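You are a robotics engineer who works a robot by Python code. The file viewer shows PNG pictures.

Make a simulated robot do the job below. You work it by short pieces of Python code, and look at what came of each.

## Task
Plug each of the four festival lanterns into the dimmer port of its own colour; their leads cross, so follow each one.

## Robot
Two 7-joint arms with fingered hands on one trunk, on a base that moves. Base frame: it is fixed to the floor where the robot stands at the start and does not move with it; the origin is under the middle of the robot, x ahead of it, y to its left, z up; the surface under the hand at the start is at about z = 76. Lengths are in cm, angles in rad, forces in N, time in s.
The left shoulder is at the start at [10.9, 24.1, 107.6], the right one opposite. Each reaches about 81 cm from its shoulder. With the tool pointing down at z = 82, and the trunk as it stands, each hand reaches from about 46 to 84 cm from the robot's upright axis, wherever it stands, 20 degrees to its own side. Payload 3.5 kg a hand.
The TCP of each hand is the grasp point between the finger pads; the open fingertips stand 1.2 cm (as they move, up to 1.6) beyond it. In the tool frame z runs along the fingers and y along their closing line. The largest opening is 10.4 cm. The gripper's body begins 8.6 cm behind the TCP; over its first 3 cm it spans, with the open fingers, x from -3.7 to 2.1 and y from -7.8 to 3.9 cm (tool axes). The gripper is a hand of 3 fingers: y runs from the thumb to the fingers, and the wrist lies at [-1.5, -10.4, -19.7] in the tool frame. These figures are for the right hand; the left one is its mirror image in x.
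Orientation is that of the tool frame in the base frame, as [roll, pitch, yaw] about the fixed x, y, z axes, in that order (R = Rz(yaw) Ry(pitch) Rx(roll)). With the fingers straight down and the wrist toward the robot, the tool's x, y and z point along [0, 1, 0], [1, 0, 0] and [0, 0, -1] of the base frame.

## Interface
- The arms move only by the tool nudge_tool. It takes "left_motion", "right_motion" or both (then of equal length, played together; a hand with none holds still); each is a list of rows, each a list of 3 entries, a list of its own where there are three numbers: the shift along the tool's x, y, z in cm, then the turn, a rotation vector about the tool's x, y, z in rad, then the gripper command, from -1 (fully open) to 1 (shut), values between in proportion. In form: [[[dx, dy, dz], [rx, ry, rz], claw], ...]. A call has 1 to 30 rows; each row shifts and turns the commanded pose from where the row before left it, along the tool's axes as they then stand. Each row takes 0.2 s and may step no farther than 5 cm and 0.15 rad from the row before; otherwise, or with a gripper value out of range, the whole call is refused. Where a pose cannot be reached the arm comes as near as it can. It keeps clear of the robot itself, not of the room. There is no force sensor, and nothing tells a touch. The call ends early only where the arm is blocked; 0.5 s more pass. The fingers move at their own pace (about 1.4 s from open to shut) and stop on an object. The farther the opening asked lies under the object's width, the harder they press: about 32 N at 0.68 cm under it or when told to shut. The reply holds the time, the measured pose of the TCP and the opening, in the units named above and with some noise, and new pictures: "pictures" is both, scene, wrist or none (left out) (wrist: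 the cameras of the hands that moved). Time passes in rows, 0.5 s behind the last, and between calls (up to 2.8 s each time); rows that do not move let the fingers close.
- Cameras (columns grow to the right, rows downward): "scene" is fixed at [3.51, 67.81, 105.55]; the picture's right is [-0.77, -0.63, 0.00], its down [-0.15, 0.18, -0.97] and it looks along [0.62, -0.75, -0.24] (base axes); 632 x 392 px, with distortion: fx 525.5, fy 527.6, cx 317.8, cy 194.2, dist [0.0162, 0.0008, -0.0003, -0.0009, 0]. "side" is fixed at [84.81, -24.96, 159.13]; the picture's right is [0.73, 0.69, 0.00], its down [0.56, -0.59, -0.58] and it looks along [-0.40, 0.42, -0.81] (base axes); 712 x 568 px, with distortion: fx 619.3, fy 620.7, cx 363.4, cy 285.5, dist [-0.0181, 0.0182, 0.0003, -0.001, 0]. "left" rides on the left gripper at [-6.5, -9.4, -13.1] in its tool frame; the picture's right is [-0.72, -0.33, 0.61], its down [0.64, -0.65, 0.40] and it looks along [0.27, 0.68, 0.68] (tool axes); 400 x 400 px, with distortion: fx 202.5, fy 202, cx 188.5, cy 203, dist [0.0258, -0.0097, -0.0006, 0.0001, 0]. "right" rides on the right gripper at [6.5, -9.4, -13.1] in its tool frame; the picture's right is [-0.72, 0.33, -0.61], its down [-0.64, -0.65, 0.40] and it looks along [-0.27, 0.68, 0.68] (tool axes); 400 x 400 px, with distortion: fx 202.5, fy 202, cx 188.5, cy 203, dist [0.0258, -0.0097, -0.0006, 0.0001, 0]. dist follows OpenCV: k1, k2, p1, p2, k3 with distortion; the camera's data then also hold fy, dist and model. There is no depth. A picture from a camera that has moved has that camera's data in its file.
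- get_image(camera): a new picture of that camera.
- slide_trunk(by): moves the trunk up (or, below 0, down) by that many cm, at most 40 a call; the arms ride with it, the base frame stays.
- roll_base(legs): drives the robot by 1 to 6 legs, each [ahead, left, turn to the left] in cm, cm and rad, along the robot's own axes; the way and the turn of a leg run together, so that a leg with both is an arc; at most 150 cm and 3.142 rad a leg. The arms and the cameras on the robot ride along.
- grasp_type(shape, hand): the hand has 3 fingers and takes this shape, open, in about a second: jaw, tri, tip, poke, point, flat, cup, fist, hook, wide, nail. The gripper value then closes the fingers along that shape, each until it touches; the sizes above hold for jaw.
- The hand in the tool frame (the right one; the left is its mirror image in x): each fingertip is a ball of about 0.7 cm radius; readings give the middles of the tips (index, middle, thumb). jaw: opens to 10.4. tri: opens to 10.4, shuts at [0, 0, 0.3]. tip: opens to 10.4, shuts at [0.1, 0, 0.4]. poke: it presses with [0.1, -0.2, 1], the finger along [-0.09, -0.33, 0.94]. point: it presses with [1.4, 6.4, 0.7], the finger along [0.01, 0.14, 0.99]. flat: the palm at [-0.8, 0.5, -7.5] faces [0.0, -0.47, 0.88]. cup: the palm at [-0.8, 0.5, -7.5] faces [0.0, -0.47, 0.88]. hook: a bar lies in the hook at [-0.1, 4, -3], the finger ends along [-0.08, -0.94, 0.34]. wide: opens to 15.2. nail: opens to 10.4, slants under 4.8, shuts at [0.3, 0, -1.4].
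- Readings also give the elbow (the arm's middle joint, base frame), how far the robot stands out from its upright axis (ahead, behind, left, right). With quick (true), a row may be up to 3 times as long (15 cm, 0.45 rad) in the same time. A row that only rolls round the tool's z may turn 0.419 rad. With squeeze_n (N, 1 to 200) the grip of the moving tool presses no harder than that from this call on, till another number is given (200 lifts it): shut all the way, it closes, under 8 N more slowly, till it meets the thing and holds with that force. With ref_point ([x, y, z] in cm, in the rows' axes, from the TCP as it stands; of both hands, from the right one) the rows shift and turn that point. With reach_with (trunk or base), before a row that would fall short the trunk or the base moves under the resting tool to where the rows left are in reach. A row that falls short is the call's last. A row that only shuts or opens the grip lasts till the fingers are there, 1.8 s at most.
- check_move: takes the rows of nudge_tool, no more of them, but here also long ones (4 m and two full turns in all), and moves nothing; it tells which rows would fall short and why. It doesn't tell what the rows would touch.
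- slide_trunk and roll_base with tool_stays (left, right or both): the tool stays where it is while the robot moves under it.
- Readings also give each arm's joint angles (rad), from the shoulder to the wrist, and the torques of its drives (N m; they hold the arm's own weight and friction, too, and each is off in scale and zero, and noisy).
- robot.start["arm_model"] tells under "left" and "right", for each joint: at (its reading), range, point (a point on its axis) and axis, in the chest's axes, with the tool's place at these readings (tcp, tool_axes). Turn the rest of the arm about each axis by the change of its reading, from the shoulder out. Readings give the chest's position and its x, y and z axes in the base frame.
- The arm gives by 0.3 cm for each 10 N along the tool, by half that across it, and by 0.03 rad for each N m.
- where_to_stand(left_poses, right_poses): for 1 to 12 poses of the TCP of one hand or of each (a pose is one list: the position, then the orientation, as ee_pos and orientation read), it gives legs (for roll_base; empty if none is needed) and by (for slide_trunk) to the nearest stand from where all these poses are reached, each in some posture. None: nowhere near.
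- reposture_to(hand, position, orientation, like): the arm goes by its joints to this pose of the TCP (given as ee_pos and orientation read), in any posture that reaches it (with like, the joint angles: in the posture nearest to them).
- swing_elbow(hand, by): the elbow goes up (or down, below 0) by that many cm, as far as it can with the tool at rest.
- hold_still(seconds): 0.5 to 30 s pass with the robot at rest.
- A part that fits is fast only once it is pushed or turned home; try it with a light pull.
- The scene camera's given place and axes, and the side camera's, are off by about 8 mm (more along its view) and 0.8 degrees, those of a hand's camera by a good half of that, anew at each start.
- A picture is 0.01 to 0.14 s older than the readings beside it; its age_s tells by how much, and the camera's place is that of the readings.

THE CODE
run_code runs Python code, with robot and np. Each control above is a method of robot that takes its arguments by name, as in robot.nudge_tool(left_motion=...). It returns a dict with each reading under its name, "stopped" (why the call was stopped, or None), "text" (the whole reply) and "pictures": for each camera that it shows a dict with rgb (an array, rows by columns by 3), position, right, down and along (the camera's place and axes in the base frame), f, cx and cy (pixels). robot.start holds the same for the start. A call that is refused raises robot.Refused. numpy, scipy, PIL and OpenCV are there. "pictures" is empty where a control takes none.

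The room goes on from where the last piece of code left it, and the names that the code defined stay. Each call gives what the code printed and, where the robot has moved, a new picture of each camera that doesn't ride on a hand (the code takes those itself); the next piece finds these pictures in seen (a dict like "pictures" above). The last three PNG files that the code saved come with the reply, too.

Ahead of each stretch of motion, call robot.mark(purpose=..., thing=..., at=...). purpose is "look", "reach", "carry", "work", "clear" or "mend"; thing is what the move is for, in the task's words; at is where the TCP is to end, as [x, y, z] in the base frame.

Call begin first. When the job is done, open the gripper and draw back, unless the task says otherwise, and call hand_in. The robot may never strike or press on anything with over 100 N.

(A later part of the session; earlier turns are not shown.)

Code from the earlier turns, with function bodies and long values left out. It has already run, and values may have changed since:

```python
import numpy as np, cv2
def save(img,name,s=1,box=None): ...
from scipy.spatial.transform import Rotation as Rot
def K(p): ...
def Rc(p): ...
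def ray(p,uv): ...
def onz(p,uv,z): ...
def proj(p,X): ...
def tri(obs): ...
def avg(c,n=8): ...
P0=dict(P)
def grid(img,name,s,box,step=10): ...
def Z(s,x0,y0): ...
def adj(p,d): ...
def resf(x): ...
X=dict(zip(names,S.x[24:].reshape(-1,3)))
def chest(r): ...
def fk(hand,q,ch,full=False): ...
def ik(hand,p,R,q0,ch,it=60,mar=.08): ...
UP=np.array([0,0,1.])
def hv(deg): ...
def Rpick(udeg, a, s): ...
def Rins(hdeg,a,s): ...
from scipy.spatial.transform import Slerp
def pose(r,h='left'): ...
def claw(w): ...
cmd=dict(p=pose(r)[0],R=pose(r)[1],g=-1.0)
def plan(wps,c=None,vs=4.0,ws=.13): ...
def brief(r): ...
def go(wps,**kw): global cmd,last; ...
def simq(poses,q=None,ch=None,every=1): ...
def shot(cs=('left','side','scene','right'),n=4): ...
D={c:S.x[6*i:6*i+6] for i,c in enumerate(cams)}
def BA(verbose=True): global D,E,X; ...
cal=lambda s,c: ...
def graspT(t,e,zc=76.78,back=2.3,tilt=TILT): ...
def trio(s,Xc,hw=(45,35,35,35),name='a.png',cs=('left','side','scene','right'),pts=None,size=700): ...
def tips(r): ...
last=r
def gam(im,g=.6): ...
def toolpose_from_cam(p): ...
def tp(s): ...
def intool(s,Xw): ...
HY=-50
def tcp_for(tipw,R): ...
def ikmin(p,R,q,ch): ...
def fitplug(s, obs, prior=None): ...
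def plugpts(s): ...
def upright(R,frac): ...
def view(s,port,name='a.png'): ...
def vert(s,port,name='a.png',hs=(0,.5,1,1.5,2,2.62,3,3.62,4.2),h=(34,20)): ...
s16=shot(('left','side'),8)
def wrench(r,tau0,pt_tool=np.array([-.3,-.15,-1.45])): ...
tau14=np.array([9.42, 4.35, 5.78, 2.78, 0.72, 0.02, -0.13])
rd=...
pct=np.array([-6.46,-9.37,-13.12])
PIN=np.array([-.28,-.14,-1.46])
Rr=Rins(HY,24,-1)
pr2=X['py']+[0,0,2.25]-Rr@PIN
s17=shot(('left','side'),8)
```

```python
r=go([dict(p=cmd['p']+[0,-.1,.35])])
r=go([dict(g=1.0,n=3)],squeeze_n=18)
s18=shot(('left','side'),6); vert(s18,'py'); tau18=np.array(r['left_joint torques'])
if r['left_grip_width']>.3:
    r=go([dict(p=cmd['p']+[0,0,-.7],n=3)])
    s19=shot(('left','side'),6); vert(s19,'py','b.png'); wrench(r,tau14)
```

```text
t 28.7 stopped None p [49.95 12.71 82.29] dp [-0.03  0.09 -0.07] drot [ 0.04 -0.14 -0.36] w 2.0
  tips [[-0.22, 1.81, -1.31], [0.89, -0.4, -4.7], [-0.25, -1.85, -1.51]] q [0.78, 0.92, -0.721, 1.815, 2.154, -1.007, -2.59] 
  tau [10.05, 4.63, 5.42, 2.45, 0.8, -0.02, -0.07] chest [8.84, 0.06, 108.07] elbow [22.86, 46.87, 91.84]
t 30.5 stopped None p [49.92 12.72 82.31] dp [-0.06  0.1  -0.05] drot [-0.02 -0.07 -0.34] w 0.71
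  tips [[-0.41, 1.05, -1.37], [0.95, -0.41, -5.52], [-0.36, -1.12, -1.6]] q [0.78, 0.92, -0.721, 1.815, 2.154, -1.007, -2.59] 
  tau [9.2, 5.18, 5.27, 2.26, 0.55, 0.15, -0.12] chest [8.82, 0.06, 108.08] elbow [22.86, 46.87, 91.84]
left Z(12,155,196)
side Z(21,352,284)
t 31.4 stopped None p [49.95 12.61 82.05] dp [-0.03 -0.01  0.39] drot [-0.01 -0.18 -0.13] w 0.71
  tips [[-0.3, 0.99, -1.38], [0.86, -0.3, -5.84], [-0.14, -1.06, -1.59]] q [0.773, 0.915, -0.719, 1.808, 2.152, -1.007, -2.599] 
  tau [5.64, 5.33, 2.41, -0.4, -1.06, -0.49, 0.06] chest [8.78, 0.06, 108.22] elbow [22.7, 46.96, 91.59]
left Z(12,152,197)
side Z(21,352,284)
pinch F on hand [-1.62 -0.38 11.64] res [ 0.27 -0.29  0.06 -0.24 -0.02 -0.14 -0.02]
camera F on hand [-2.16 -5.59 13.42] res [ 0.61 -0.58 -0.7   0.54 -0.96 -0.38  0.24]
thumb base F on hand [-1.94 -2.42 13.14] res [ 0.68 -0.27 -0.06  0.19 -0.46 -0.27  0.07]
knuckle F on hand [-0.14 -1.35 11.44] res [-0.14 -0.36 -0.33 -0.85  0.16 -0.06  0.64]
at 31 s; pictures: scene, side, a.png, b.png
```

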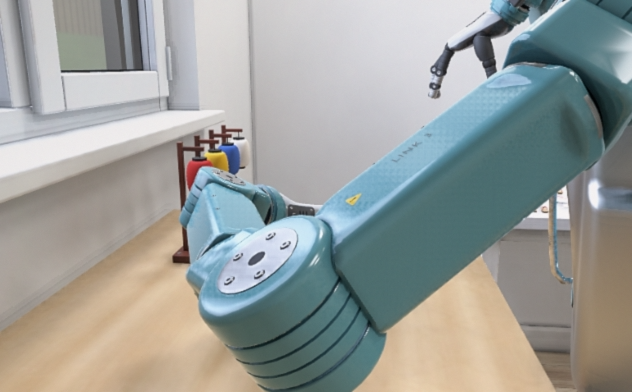

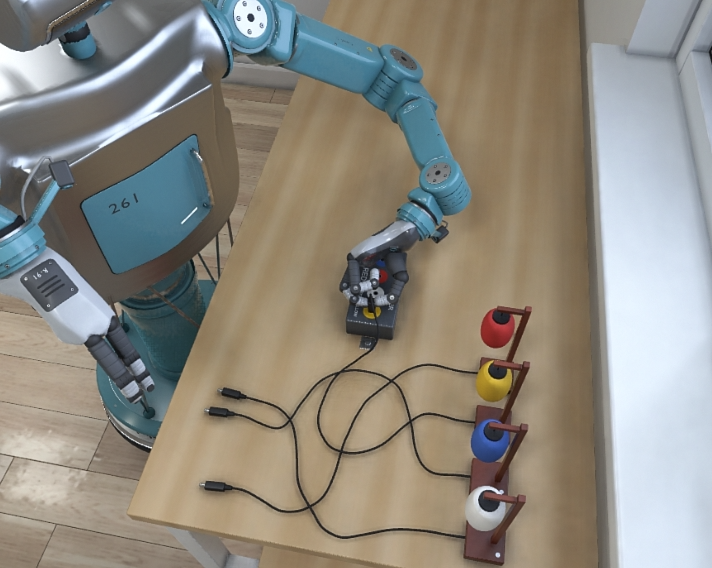

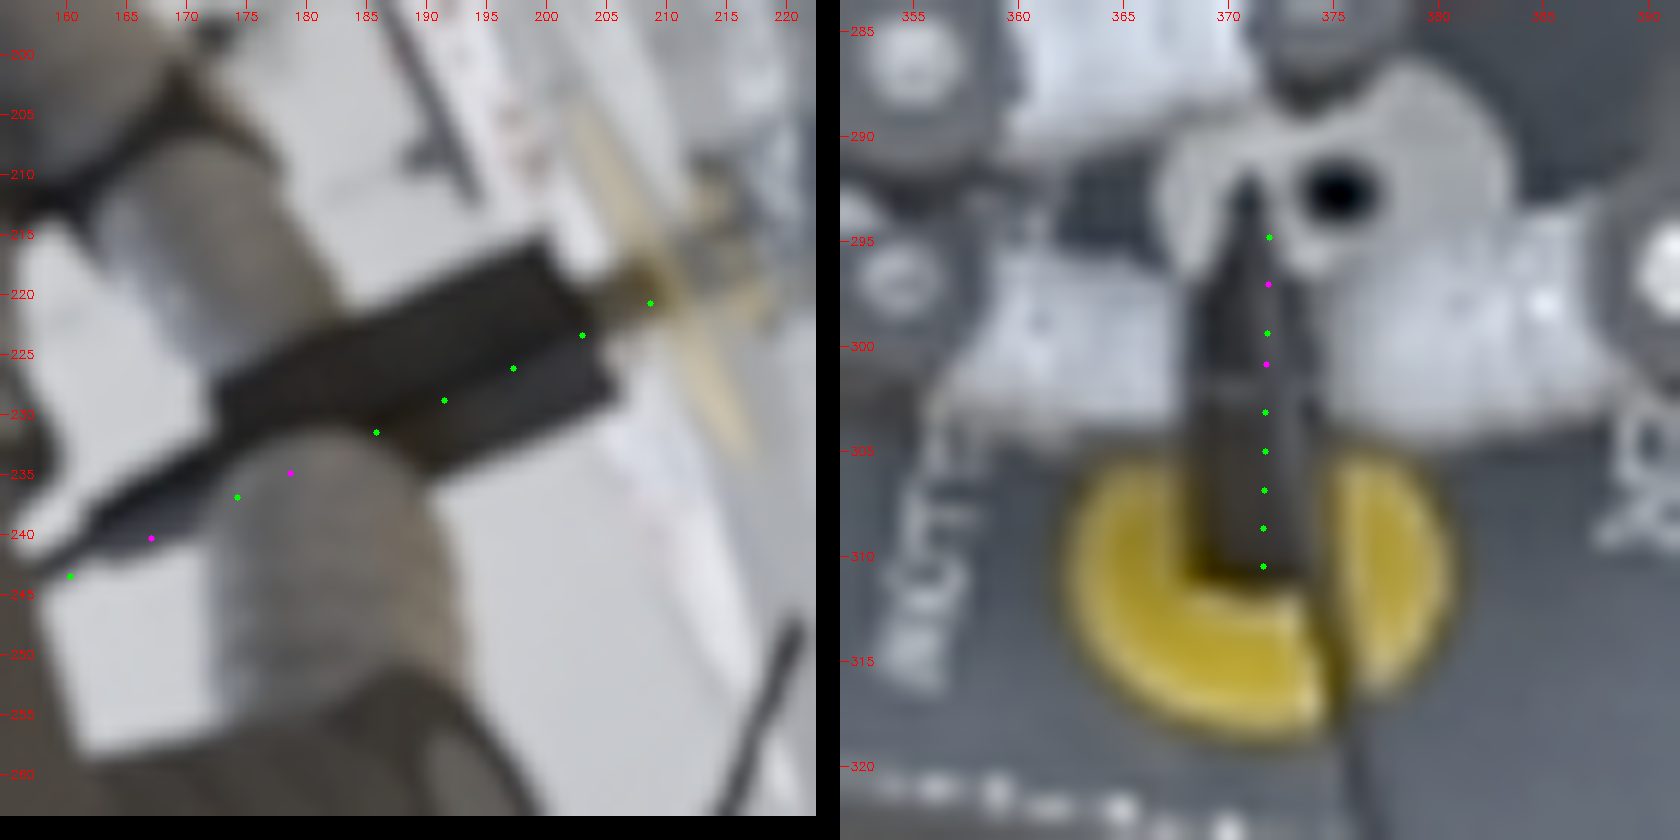

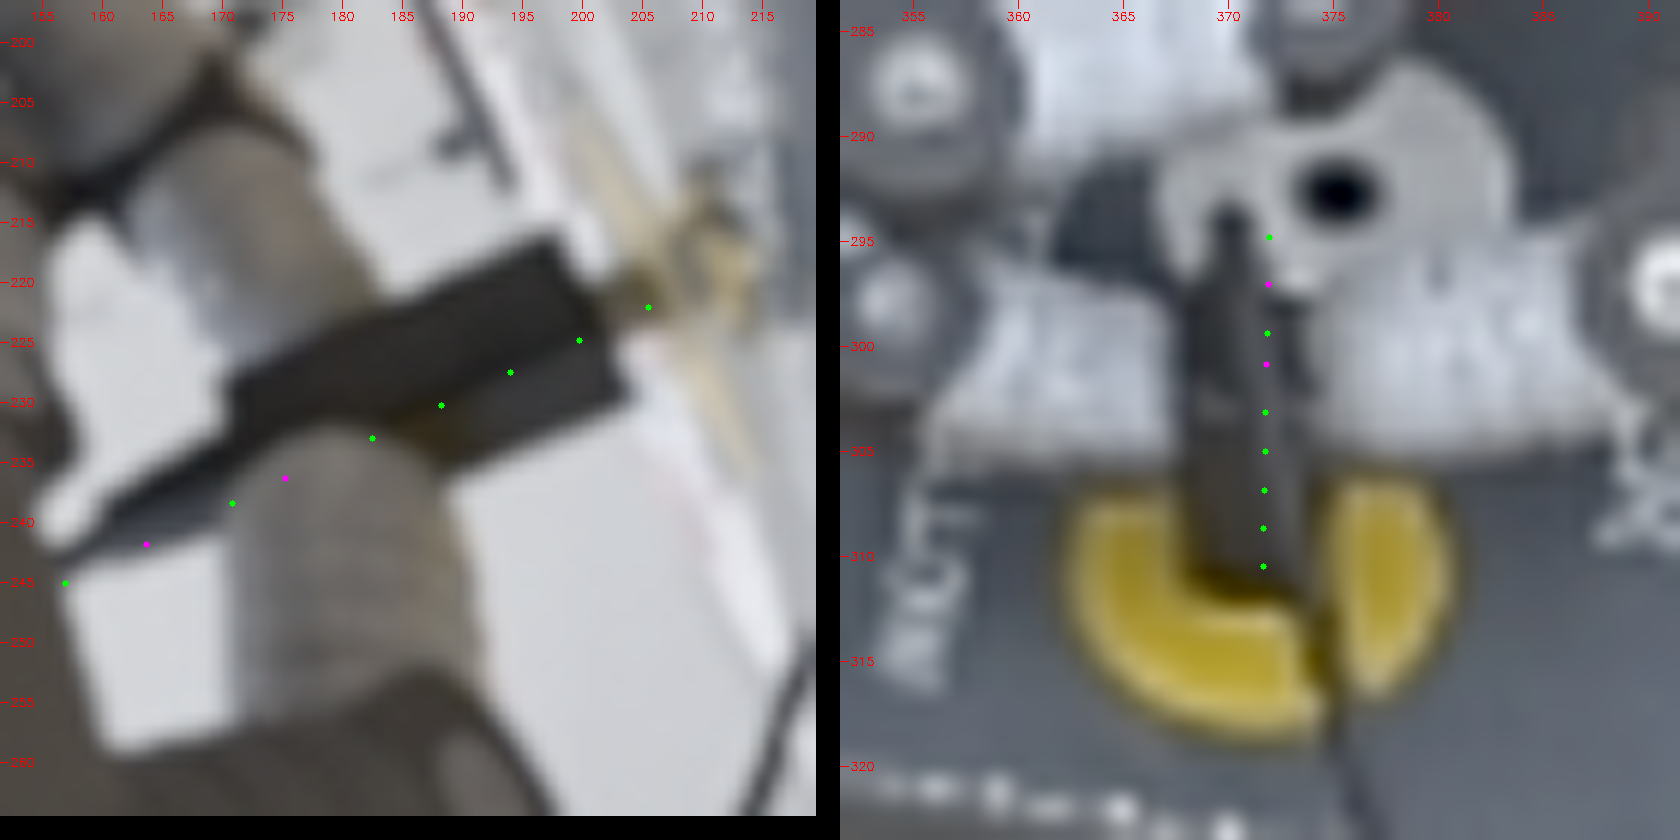

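```python
r=go([dict(p=cmd['p']+[.14,.04,-.45],n=3)],squeeze_n=22)
s20=shot(('left','side'),6); vert(s20,'py'); wrench(r,tau14)
```

```text
t 32.3 stopped None p [50.08 12.69 81.58] dp [-0.04  0.03  0.37] drot [-0.13 -0.12 -0.27] w 0.7
  tips [[-0.3, 0.99, -1.38], [0.96, -0.16, -5.85], [-0.22, -1.02, -1.63]] q [0.77, 0.908, -0.719, 1.794, 2.152, -1.012, -2.613] 
  tau [4.68, 5.76, 1.88, -0.88, -1.25, -0.38, 0.01] chest [8.76, 0.05, 108.21] elbow [22.56, 46.44, 91.29]
left Z(12,146,197)
side Z(21,352,284)
pinch F on hand [-2.03 -0.49 13.46] res [-0.08 -0.08  0.02 -0.19  0.09 -0.03 -0.1 ]
camera F on hand [-2.61 -6.46 15.88] res [ 0.46 -0.39 -0.76  0.74 -1.01 -0.27  0.2 ]
thumb base F on hand [-2.37 -2.85 15.31] res [ 0.45 -0.07 -0.09  0.32 -0.42 -0.15 -0.  ]
knuckle F on hand [-0.34 -1.47 13.33] res [-0.53 -0.12 -0.4  -0.9   0.3   0.06  0.67]
at 32 s; pictures: scene, side, a.png
```

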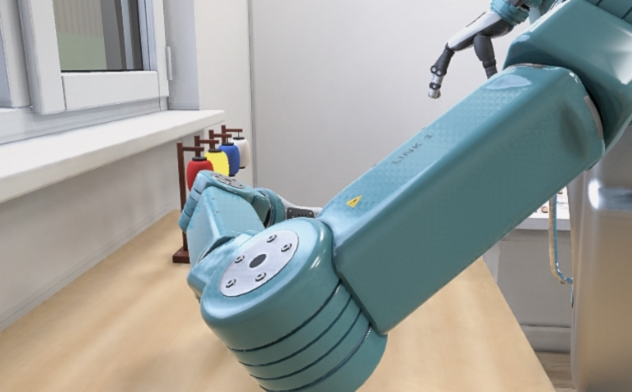

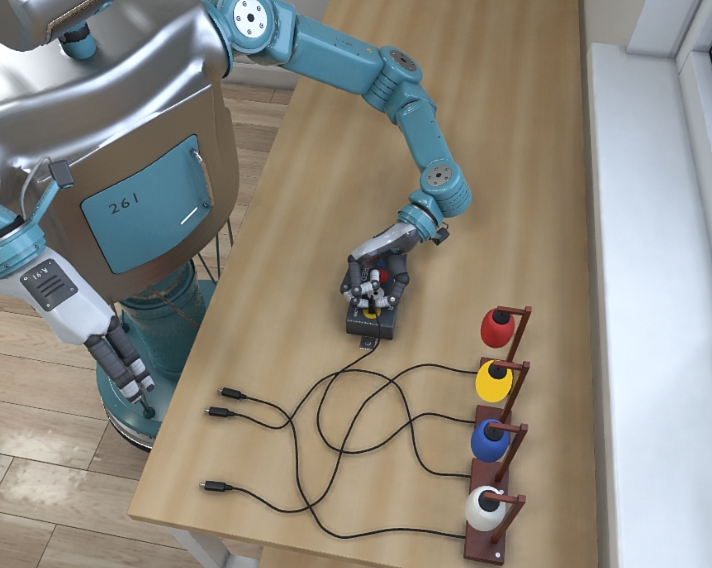

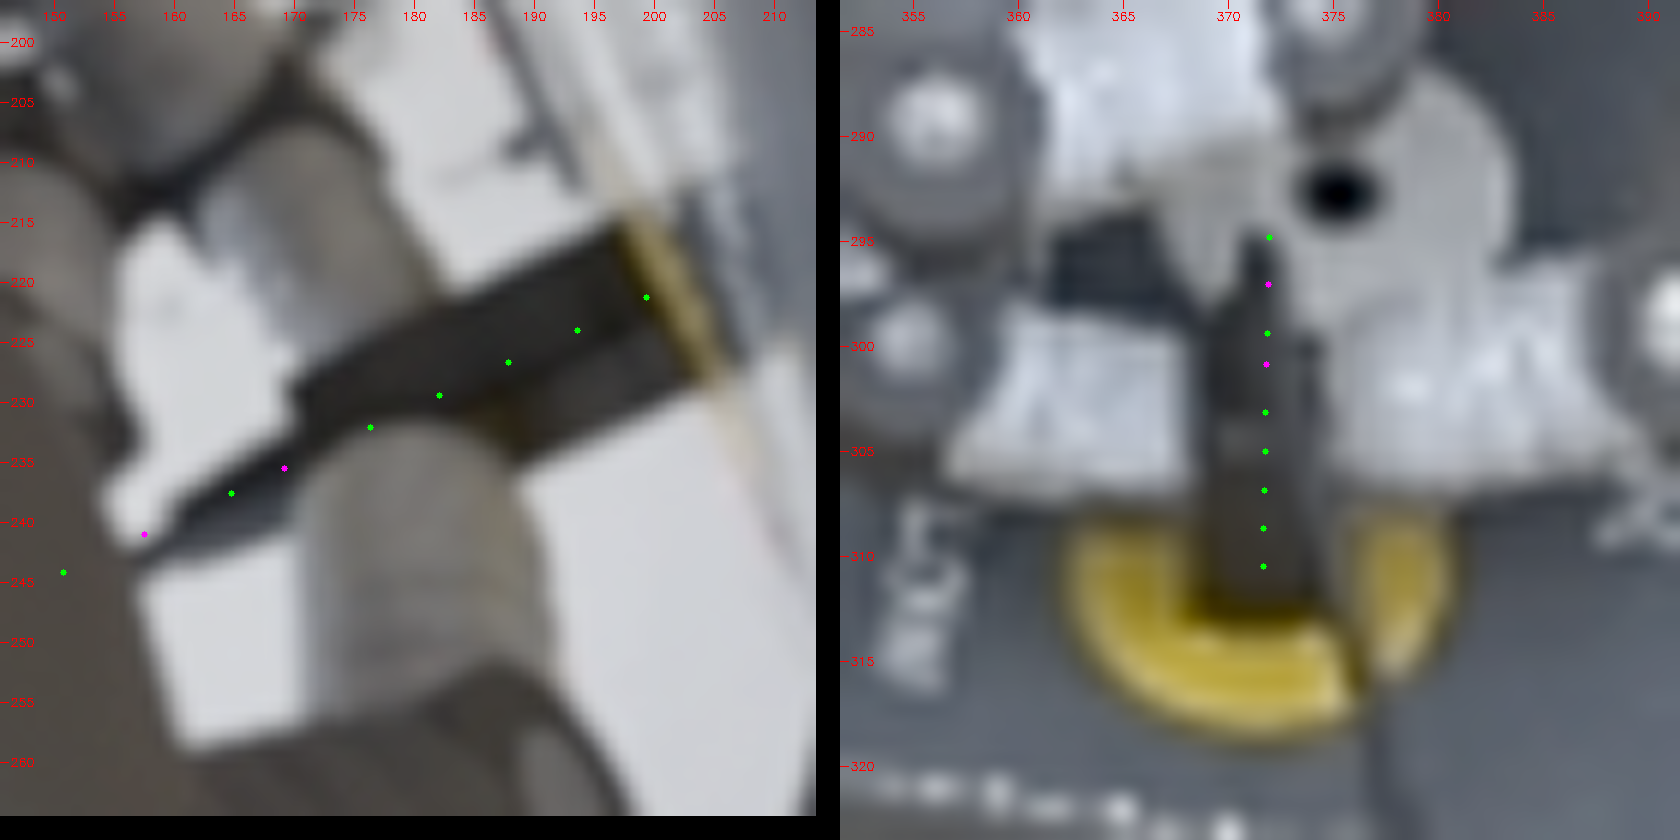

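```python
robot.mark(purpose='work',thing="yellow lantern's plug",at=[float(v) for v in cmd['p']+[0,0,.75]])
r=go([dict(p=cmd['p']+[0,0,.75],n=3)],squeeze_n=5)
s21=shot(('left','side'),6); vert(s21,'py'); wrench(r,tau18)
def lamps(img):
    return {k:img[v-3:v+4,u-3:u+4].reshape(-1,3).mean(0).round() for k,(u,v) in dict(red=(494,336),yellow=(491,390),blue=(487,450),white=(483,520)).items()}
print(lamps(P0['side']['rgb'])); print(lamps(s21['side']['rgb']))
```

```text
t 33.3 stopped None p [50.14 12.66 81.87] dp [ 0.02 -0.   -0.09] drot [ 0.03  0.04 -0.22] w 0.72
  tips [[-0.37, 1.03, -1.34], [0.96, -0.16, -5.85], [-0.24, -1.11, -1.61]] q [0.775, 0.911, -0.717, 1.801, 2.149, -1.014, -2.597] 
  tau [9.17, 4.16, 6.1, 1.35, 0.44, 0.58, -0.21] chest [8.83, 0.08, 108.19] elbow [22.66, 46.71, 91.09]
left Z(12,147,197)
side Z(21,352,284)
pinch F on hand [-3.11  1.86  1.1 ] res [-0.4  -0.51  0.64 -0.41  0.1  -0.13 -0.02]
camera F on hand [-4.05  0.86  2.19] res [-0.28 -0.43  0.82 -0.38  0.1   0.21  0.24]
thumb base F on hand [-4.35  1.82  1.63] res [-0.46 -0.39  0.68 -0.27  0.12 -0.07  0.05]
knuckle F on hand [-2.84  1.69  0.94] res [-0.4  -0.59  0.6  -0.42  0.09 -0.14 -0.03]
{'red': array([131.,  38.,  36.]), 'yellow': array([148., 119.,  36.]), 'blue': array([ 49.,  74., 134.]), 'white': array([179., 179., 176.])}
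{'red': array([131.,  38.,  34.]), 'yellow': array([233., 192.,  41.]), 'blue': array([ 48.,  72., 130.]), 'white': array([175., 175., 171.])}
at 33 s; pictures: scene, side, a.png
```

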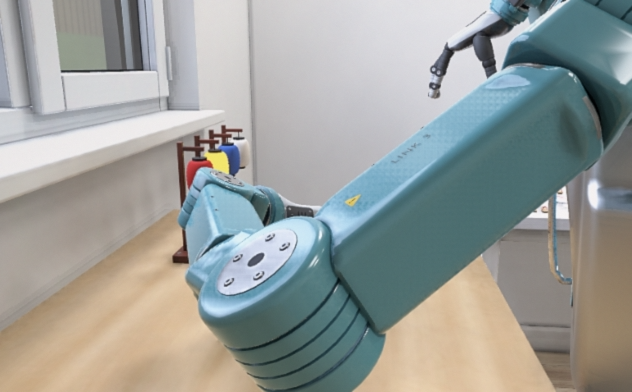

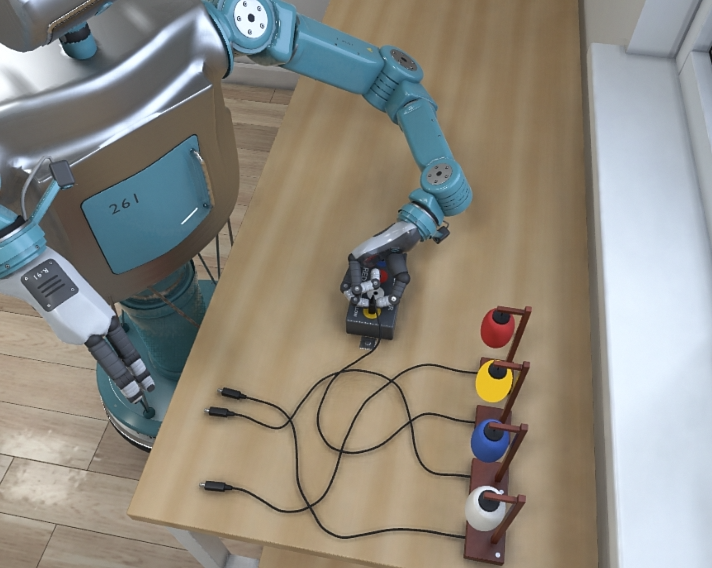

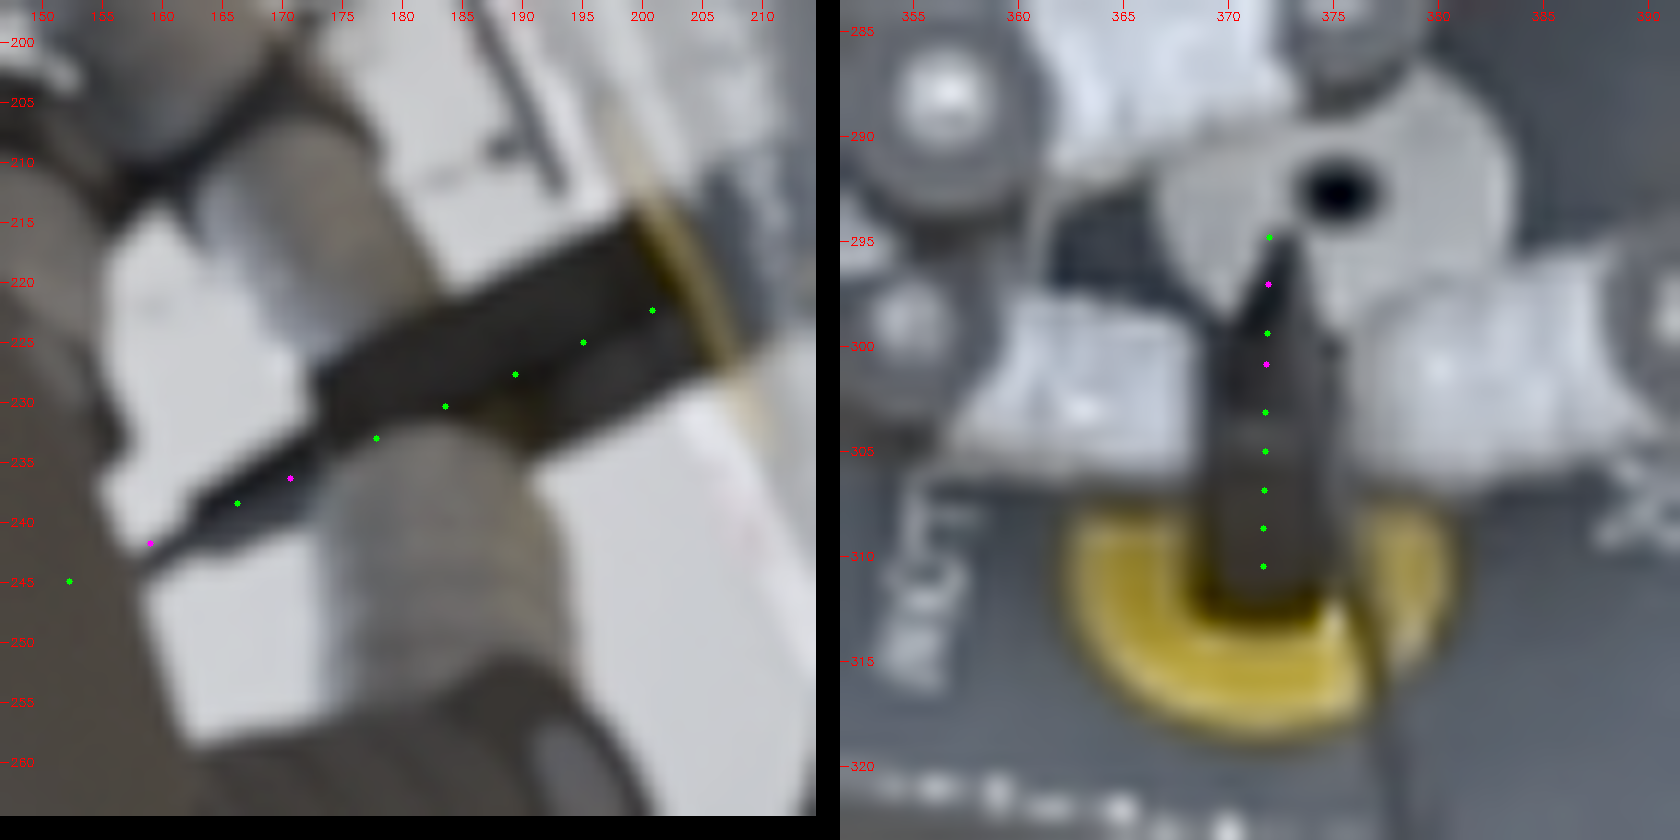

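```python
r=go([dict(p=cmd['p']+[-.05,-.03,.25],n=1)])
s22=shot(('left','side'),6); vert(s22,'py'); wrench(r,tau18); print(lamps(s22['side']['rgb']))
grid(s22['side']['rgb'],'b.png',8,(190,355,350,530))
```

```text
t 33.8 stopped None p [50.11 12.64 81.92] dp [ 0.04  0.01 -0.29] drot [ 0.03  0.04 -0.22] w 0.78
  tips [[-0.37, 1.03, -1.34], [0.84, -0.22, -5.79], [-0.35, -1.19, -1.61]] q [0.775, 0.913, -0.716, 1.806, 2.147, -1.012, -2.594] 
  tau [11.2, 4.2, 7.19, 3.23, 1.06, 0.69, -0.17] chest [8.99, 0.0, 108.17] elbow [22.63, 46.49, 91.67]
left Z(12,150,196)
side Z(21,352,284)
pinch F on hand [-1.53  1.35 -4.3 ] res [-0.04 -0.12  0.26  0.09 -0.1  -0.03  0.09]
camera F on hand [-1.57  2.75 -5.05] res [-0.28 -0.06  0.57 -0.35  0.29  0.34  0.14]
thumb base F on hand [-2.17  2.15 -4.82] res [-0.33 -0.06  0.29 -0.05  0.09  0.08  0.1 ]
knuckle F on hand [-2.02  1.71 -4.31] res [ 0.14 -0.13  0.41  0.34 -0.18 -0.07 -0.21]
{'red': array([131.,  38.,  34.]), 'yellow': array([233., 192.,  41.]), 'blue': array([ 48.,  72., 130.]), 'white': array([175., 175., 171.])}
at 34 s; pictures: scene, side, a.png, b.png
```

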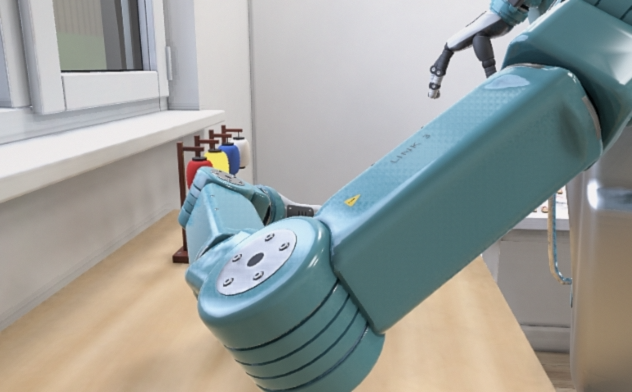

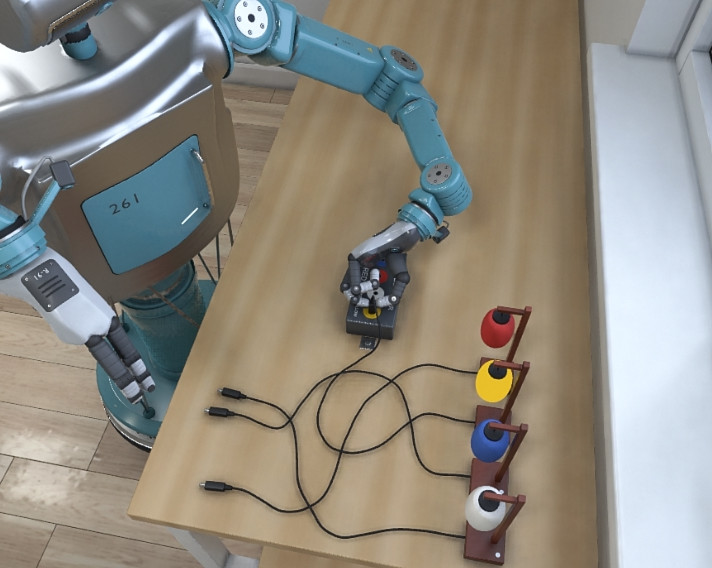

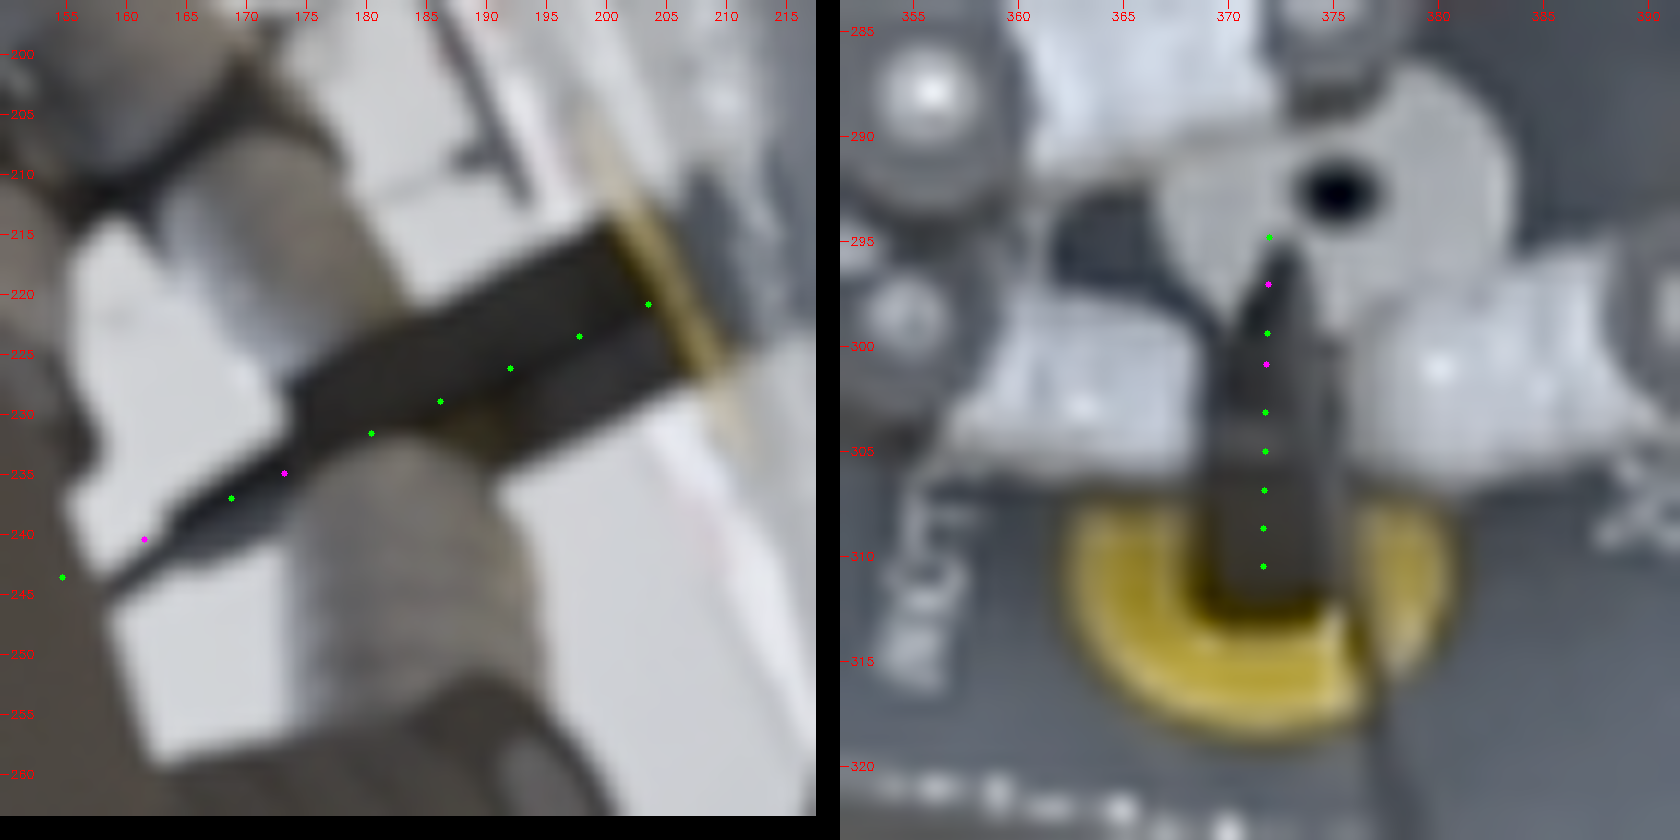

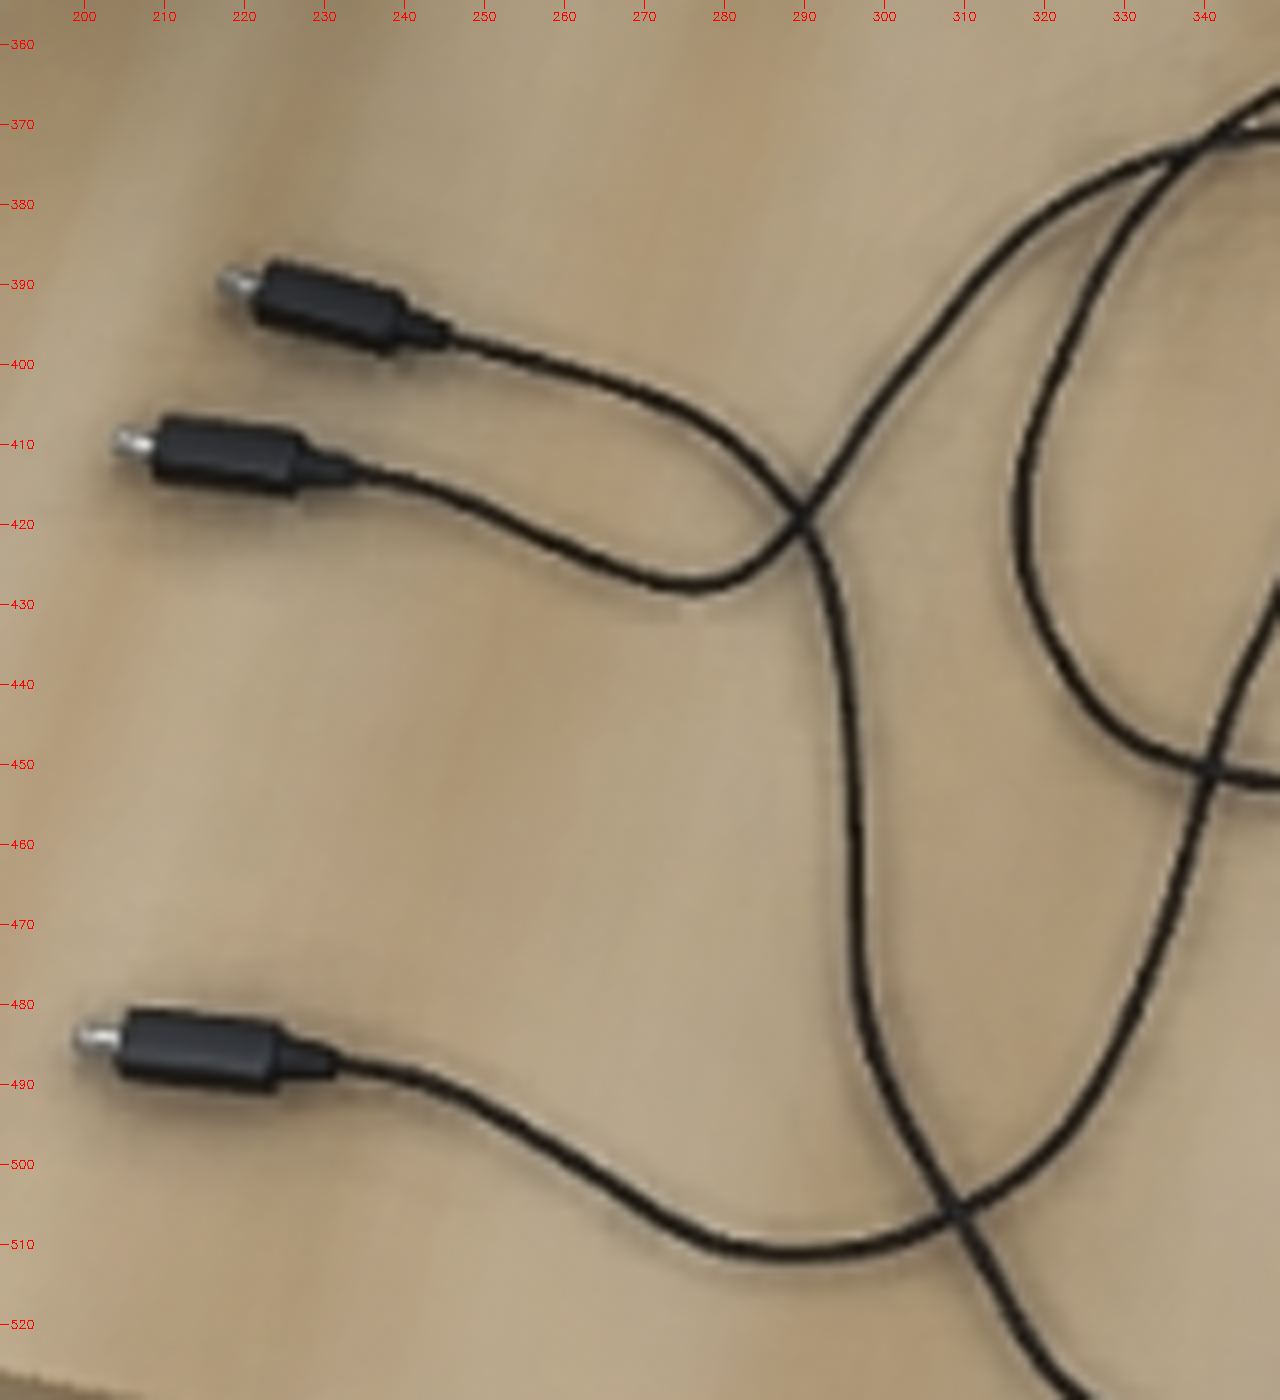

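```python
Cs=adj(P0['side'],D['side'])
def clen(pts): W=np.array([onz(Cs,(180+x/3.5,230+y/3.5),76.3) for x,y in pts]); return np.linalg.norm(np.diff(W,axis=0),axis=1).sum()
print('white',clen([(997,1075),(900,1058),(800,1047),(700,1055),(620,1072),(570,1075),(510,1045),(460,965),(420,890),(412,780),(405,705),(385,660),(340,615),(290,598),(230,583)]),np.linalg.norm(X['Lw']-X['pw']-[0,0,3.6]))
print('blue',clen([(1018,862),(900,850),(850,815),(805,712),(770,610),(725,540),(660,508),(580,495),(520,505),(485,522),(430,590),(385,660),(340,692),(280,678),(190,645)]),np.linalg.norm(X['Lb']-X['pb']-[0,0,3.6]))
def spheres(w):
    o=w/2+.7
    return np.array([[-.2,o,-1.3,.8],[.2,o+1.5,-1.6,1],[0,o+3.3,-3.3,1.1],[-.3,-o,-1.4,.9],[-.3,-o-2.2,-2,1.2],[0,-5.5,-5.5,1.6],[0,-4,-8,2],[.5,0,-10,3],[0,3.5,-7.5,2],[1,.2,-3.4,1.1],[1,3,-3.3,1.1],[*pct,1.8],[1.5,-6,-14,3.6],[1.5,-10.4,-19.7,5.5]])
def obst(ports):
    P_=[]
    for k in ports:
        P_+=[X[k]+[0,0,z] for z in np.arange(0,5.6,.5)]
        P_+=[X[k]+hv(-55)*d+[0,0,z] for d,z in [(1,6),(2,6),(3,5.6),(5,4),(7,2),(9,0)]]
    return np.array(P_)
def clear(poses,w,ports):
    Ob=obst(ports); out=[]
    for p,R in poses:
        S_=spheres(w); Cn=p+S_[:,:3]@R.T
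        d=np.linalg.norm(Cn[:,None]-Ob[None],axis=2)-S_[:,3:4]-.3
        bl=(Cn-(X['pw']+X['pr'])/2)@np.array([hv(33.2),hv(123.2),UP]).T
        db=np.linalg.norm(np.maximum(np.abs(bl-[0,0,-2])-[3.7,7.8,2],0),axis=1)-S_[:,3]
        out.append((round(d.min(),1),round(db.min(),1),round((Cn[:,2]-S_[:,3]).min()-76.05,1)))
    return out
tB=X['tB'].copy(); aB=(X['eB']-tB); aB[2]=0; aB/=np.linalg.norm(aB); nB=np.cross(UP,aB)
RB=Rpick(np.degrees(np.arctan2(-aB[1],-aB[0])),20,-1)
IB=np.array([.01,3.29,-1.02])
Q1=tB+4.4*aB-1.2*nB; Q1[2]=76.92
h_=hv(HY); p=cmd['p']
Rm=Slerp([0,1],Rot.from_matrix([cmd['R'],RB]))(.55).as_matrix()
w_rel=[dict(p=p+[0,0,-.15],g=claw(2.3),gnow=True,n=2),dict(p=p-2.4*h_+[0,0,2.2],n=2)]
w_go=[dict(p=np.array([41.5,7,89]),R=Rm,g=claw(4)),dict(p=Q1-RB@IB+[0,0,2.5],R=RB,g=claw(5.3))]
rows,poses,c=plan(w_rel+w_go); print(len(rows)); print(clear(poses,2.3,['py'])); print(clear(poses,5.3,['py']))
print(robot.check_move(left_motion=rows)['text'])
```

```text
white 42.75013033149822 38.169348684608764
blue 47.11105134230986 37.15166981464309
20
[(np.float64(-0.2), np.float64(1.4), np.float64(3.7)), (np.float64(-0.2), np.float64(1.3), np.float64(3.6)), (np.float64(0.8), np.float64(2.5), np.float64(4.8)), (np.float64(1.6), np.float64(3.7), np.float64(6.0)), (np.float64(1.1), np.float64(4.1), np.float64(7.1)), (np.float64(1.1), np.float64(4.5), np.float64(8.3)), (np.float64(1.6), np.float64(5.0), np.float64(9.0)), (np.float64(2.0), np.float64(5.5), np.float64(9.5)), (np.float64(2.9), np.float64(6.0), np.float64(10.0)), (np.float64(4.0), np.float64(6.6), np.float64(10.6)), (np.float64(5.2), np.float64(7.3), np.float64(11.2)), (np.float64(6.5), np.float64(8.2), np.float64(11.8)), (np.float64(7.9), np.float64(9.3), np.float64(12.4)), (np.float64(8.1), np.float64(8.7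), np.float64(11.0)), (np.float64(8.4), np.float64(8.3), np.float64(9.7)), (np.float64(8.8), np.float64(8.3), np.float64(8.3)), (np.float64(8.9), np.float64(8.7), np.float64(7.0)), (np.float64(8.3), np.float64(9.0), np.float64(5.7)), (np.float64(8.0), np.float64(9.7), np.float64(4.3)), (np.float64(7.1), np.float64(10.1), np.float64(2.9))]
[(np.float64(-0.2), np.float64(1.4), np.float64(3.7)), (np.float64(-0.2), np.float64(1.4), np.float64(3.6)), (np.float64(0.9), np.float64(2.5), np.float64(4.8)), (np.float64(2.3), np.float64(3.7), np.float64(6.0)), (np.float64(1.8), np.float64(4.0), np.float64(7.1)), (np.float64(1.3), np.float64(4.3), np.float64(8.3)), (np.float64(1.3), np.float64(4.7), np.float64(8.8)), (np.float64(2.0), np.float64(5.2), np.float64(9.2)), (np.float64(2.6), np.float64(5.6), np.float64(9.7)), (np.float64(3.5), np.float64(6.2), np.float64(10.2)), (np.float64(4.6), np.float64(6.7), np.float64(10.7)), (np.float64(5.9), np.float64(7.5), np.float64(11.3)), (np.float64(7.3), np.float64(8.6), np.float64(12.0)), (np.float64(7.4), np.float64(7.9), np.float64(10.6)), (np.float64(8.2), np.float64(7.6), np.float64(9.3)), (np.float64(8.8), np.float64(7.6), np.float64(8.0)), (np.float64(8.9), np.float64(8.0), np.float64(6.8)), (np.float64(8.3), np.float64(8.9), np.float64(5.5)), (np.float64(8.0), np.float64(9.7), np.float64(4.2)), (np.float64(7.1), np.float64(10.1), np.float64(2.9))]
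every row is in reach
left fingertips at the last pose, as now bent (base frame): [[43.7, -7.3, 79.8], [45.5, -5.0, 83.5], [42.8, -5.3, 79.9]]
at 34 s; pictures: scene, side
```

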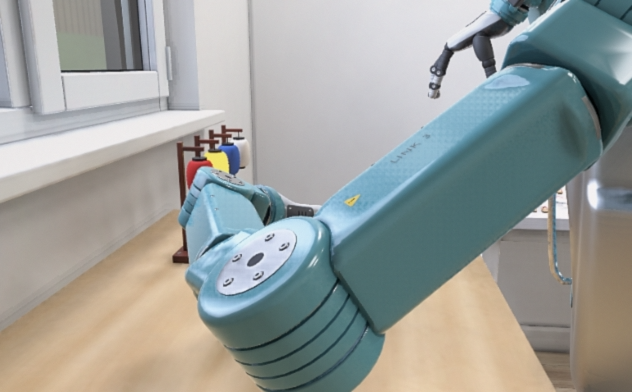

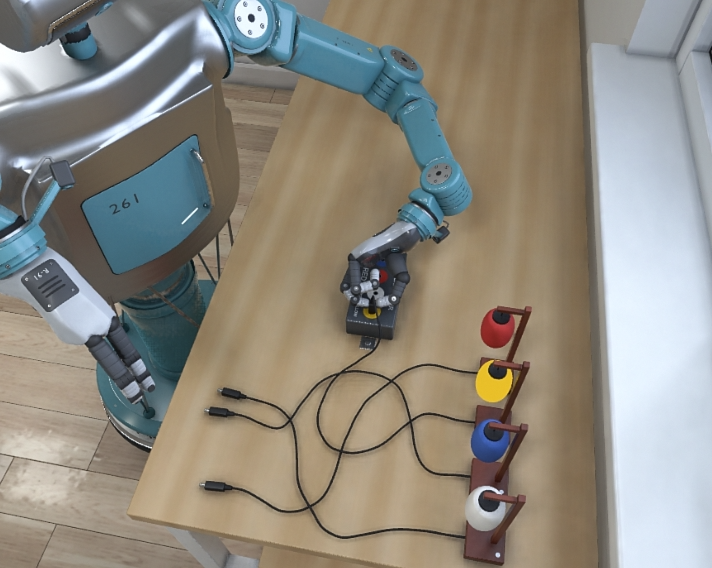

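```python
robot.mark(purpose='clear',thing="yellow lantern's plug",at=[float(v) for v in w_rel[1]['p']])
r=go(w_rel)
robot.mark(purpose='reach',thing="white lantern's plug",at=[float(v) for v in Q1-RB@IB])
r=go(w_go)
s23=shot(); print(tips(r),Q1,lamps(s23['side']['rgb']))
trio(s23,Q1,hw=(50,35,35,50),pts=np.vstack([tips(r),Q1,X['tB'],X['eB']]))
```

```text
t 36.0 stopped None p [48.62 14.6  84.35] dp [ 0.1   0.13 -0.06] drot [ 0.01 -0.1  -0.23] w 2.24
  tips [[-0.35, 1.85, -1.41], [0.94, -0.36, -4.77], [-0.23, -1.86, -1.5]] q [0.757, 1.019, -0.681, 1.892, 2.22, -1.005, -2.585] 
  tau [8.41, 5.14, 5.86, 2.19, 0.75, 0.06, -0.12] chest [9.01, -0.01, 108.12] elbow [21.32, 48.63, 93.45]
t 39.7 stopped None p [43.08 -6.6  78.43] dp [-0.06 -0.06 -0.03] drot [-0.25  0.05  0.04] w 5.31
  tips [[-0.03, 3.42, -1.06], [0.94, -0.36, -4.77], [-0.03, -3.52, -1.12]] q [1.196, 0.361, -1.199, 1.826, 1.175, -1.1, 0.319] 
  tau [11.83, -1.44, 5.96, 2.84, 0.16, 0.49, -0.15] chest [9.0, 0.01, 108.12] elbow [35.18, 32.11, 91.39]
[[45.03 -9.42 79.45]
 [41.68 -3.35 79.48]] [45.05 -9.25 76.92] {'red': array([132.,  39.,  35.]), 'yellow': array([234., 193.,  41.]), 'blue': array([ 48.,  72., 131.]), 'white': array([176., 176., 173.])}
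left x0,y0,s 129 173 7
side x0,y0,s 207 368 10
scene x0,y0,s 378 204 10
right x0,y0,s 0 181 7
at 40 s; pictures: scene, side, a.png
```

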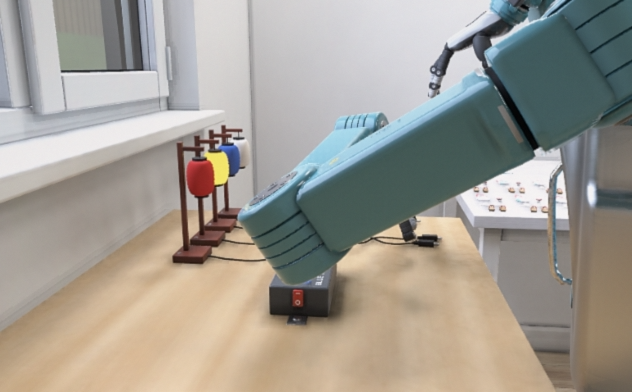

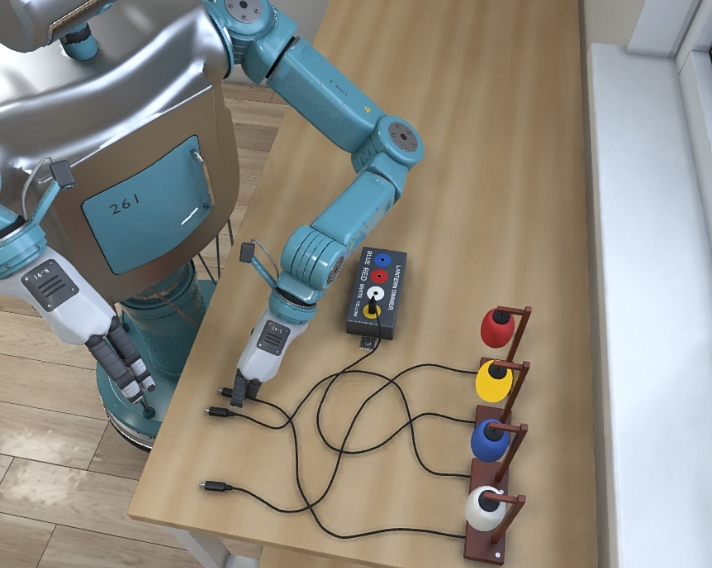

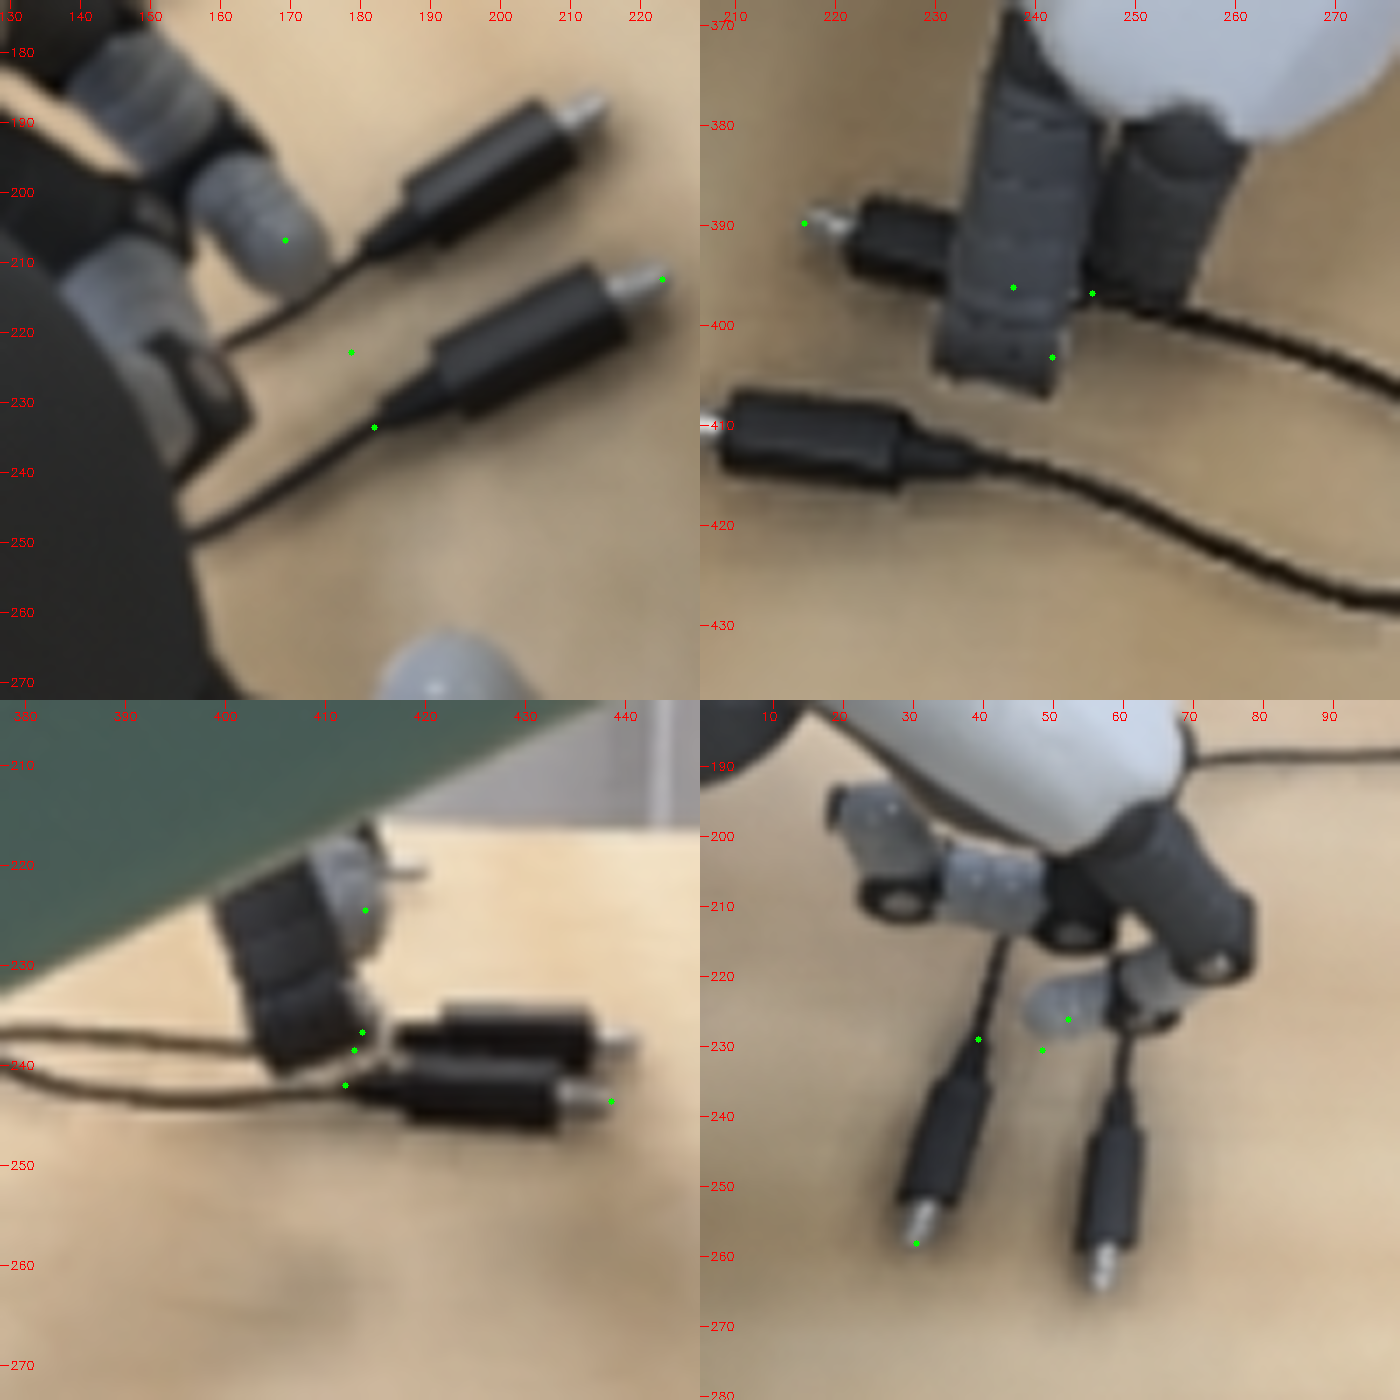

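```python
dcmd=cmd['p']-tips(r)[0]
Q2=tB+4.05*aB+1.2*nB; Q2[2]=76.88
robot.mark(purpose='work',thing="white lantern's plug",at=[float(v) for v in Q2+dcmd])
r=go([dict(p=Q1+dcmd+[0,0,1.0]),dict(p=Q1+dcmd),dict(p=Q2+dcmd,n=3)])
print(tips(r))
s24=shot(); trio(s24,Q2-1.5*aB+nB,hw=(50,35,35,50),pts=np.vstack([tips(r)]))
```

```text
t 41.2 stopped None p [41.77 -4.47 75.92] dp [ 0.09 -0.03  0.02] drot [-0.21 -0.25 -0.04] w 5.34
  tips [[-0.03, 3.42, -1.06], [0.94, -0.36, -4.77], [0.07, -3.32, -1.13]] q [1.143, 0.445, -1.234, 1.888, 1.147, -1.04, 0.305] 
  tau [10.47, -0.29, 4.63, 2.83, 0.3, -0.13, -0.2] chest [8.99, -0.02, 108.16] elbow [33.83, 34.86, 90.45]
[[43.72 -7.3  76.94]
 [40.55 -1.34 76.94]]
left x0,y0,s 137 158 7
side x0,y0,s 203 345 10
scene x0,y0,s 389 211 10
right x0,y0,s 0 189 7
at 41 s; pictures: scene, side, a.png
```

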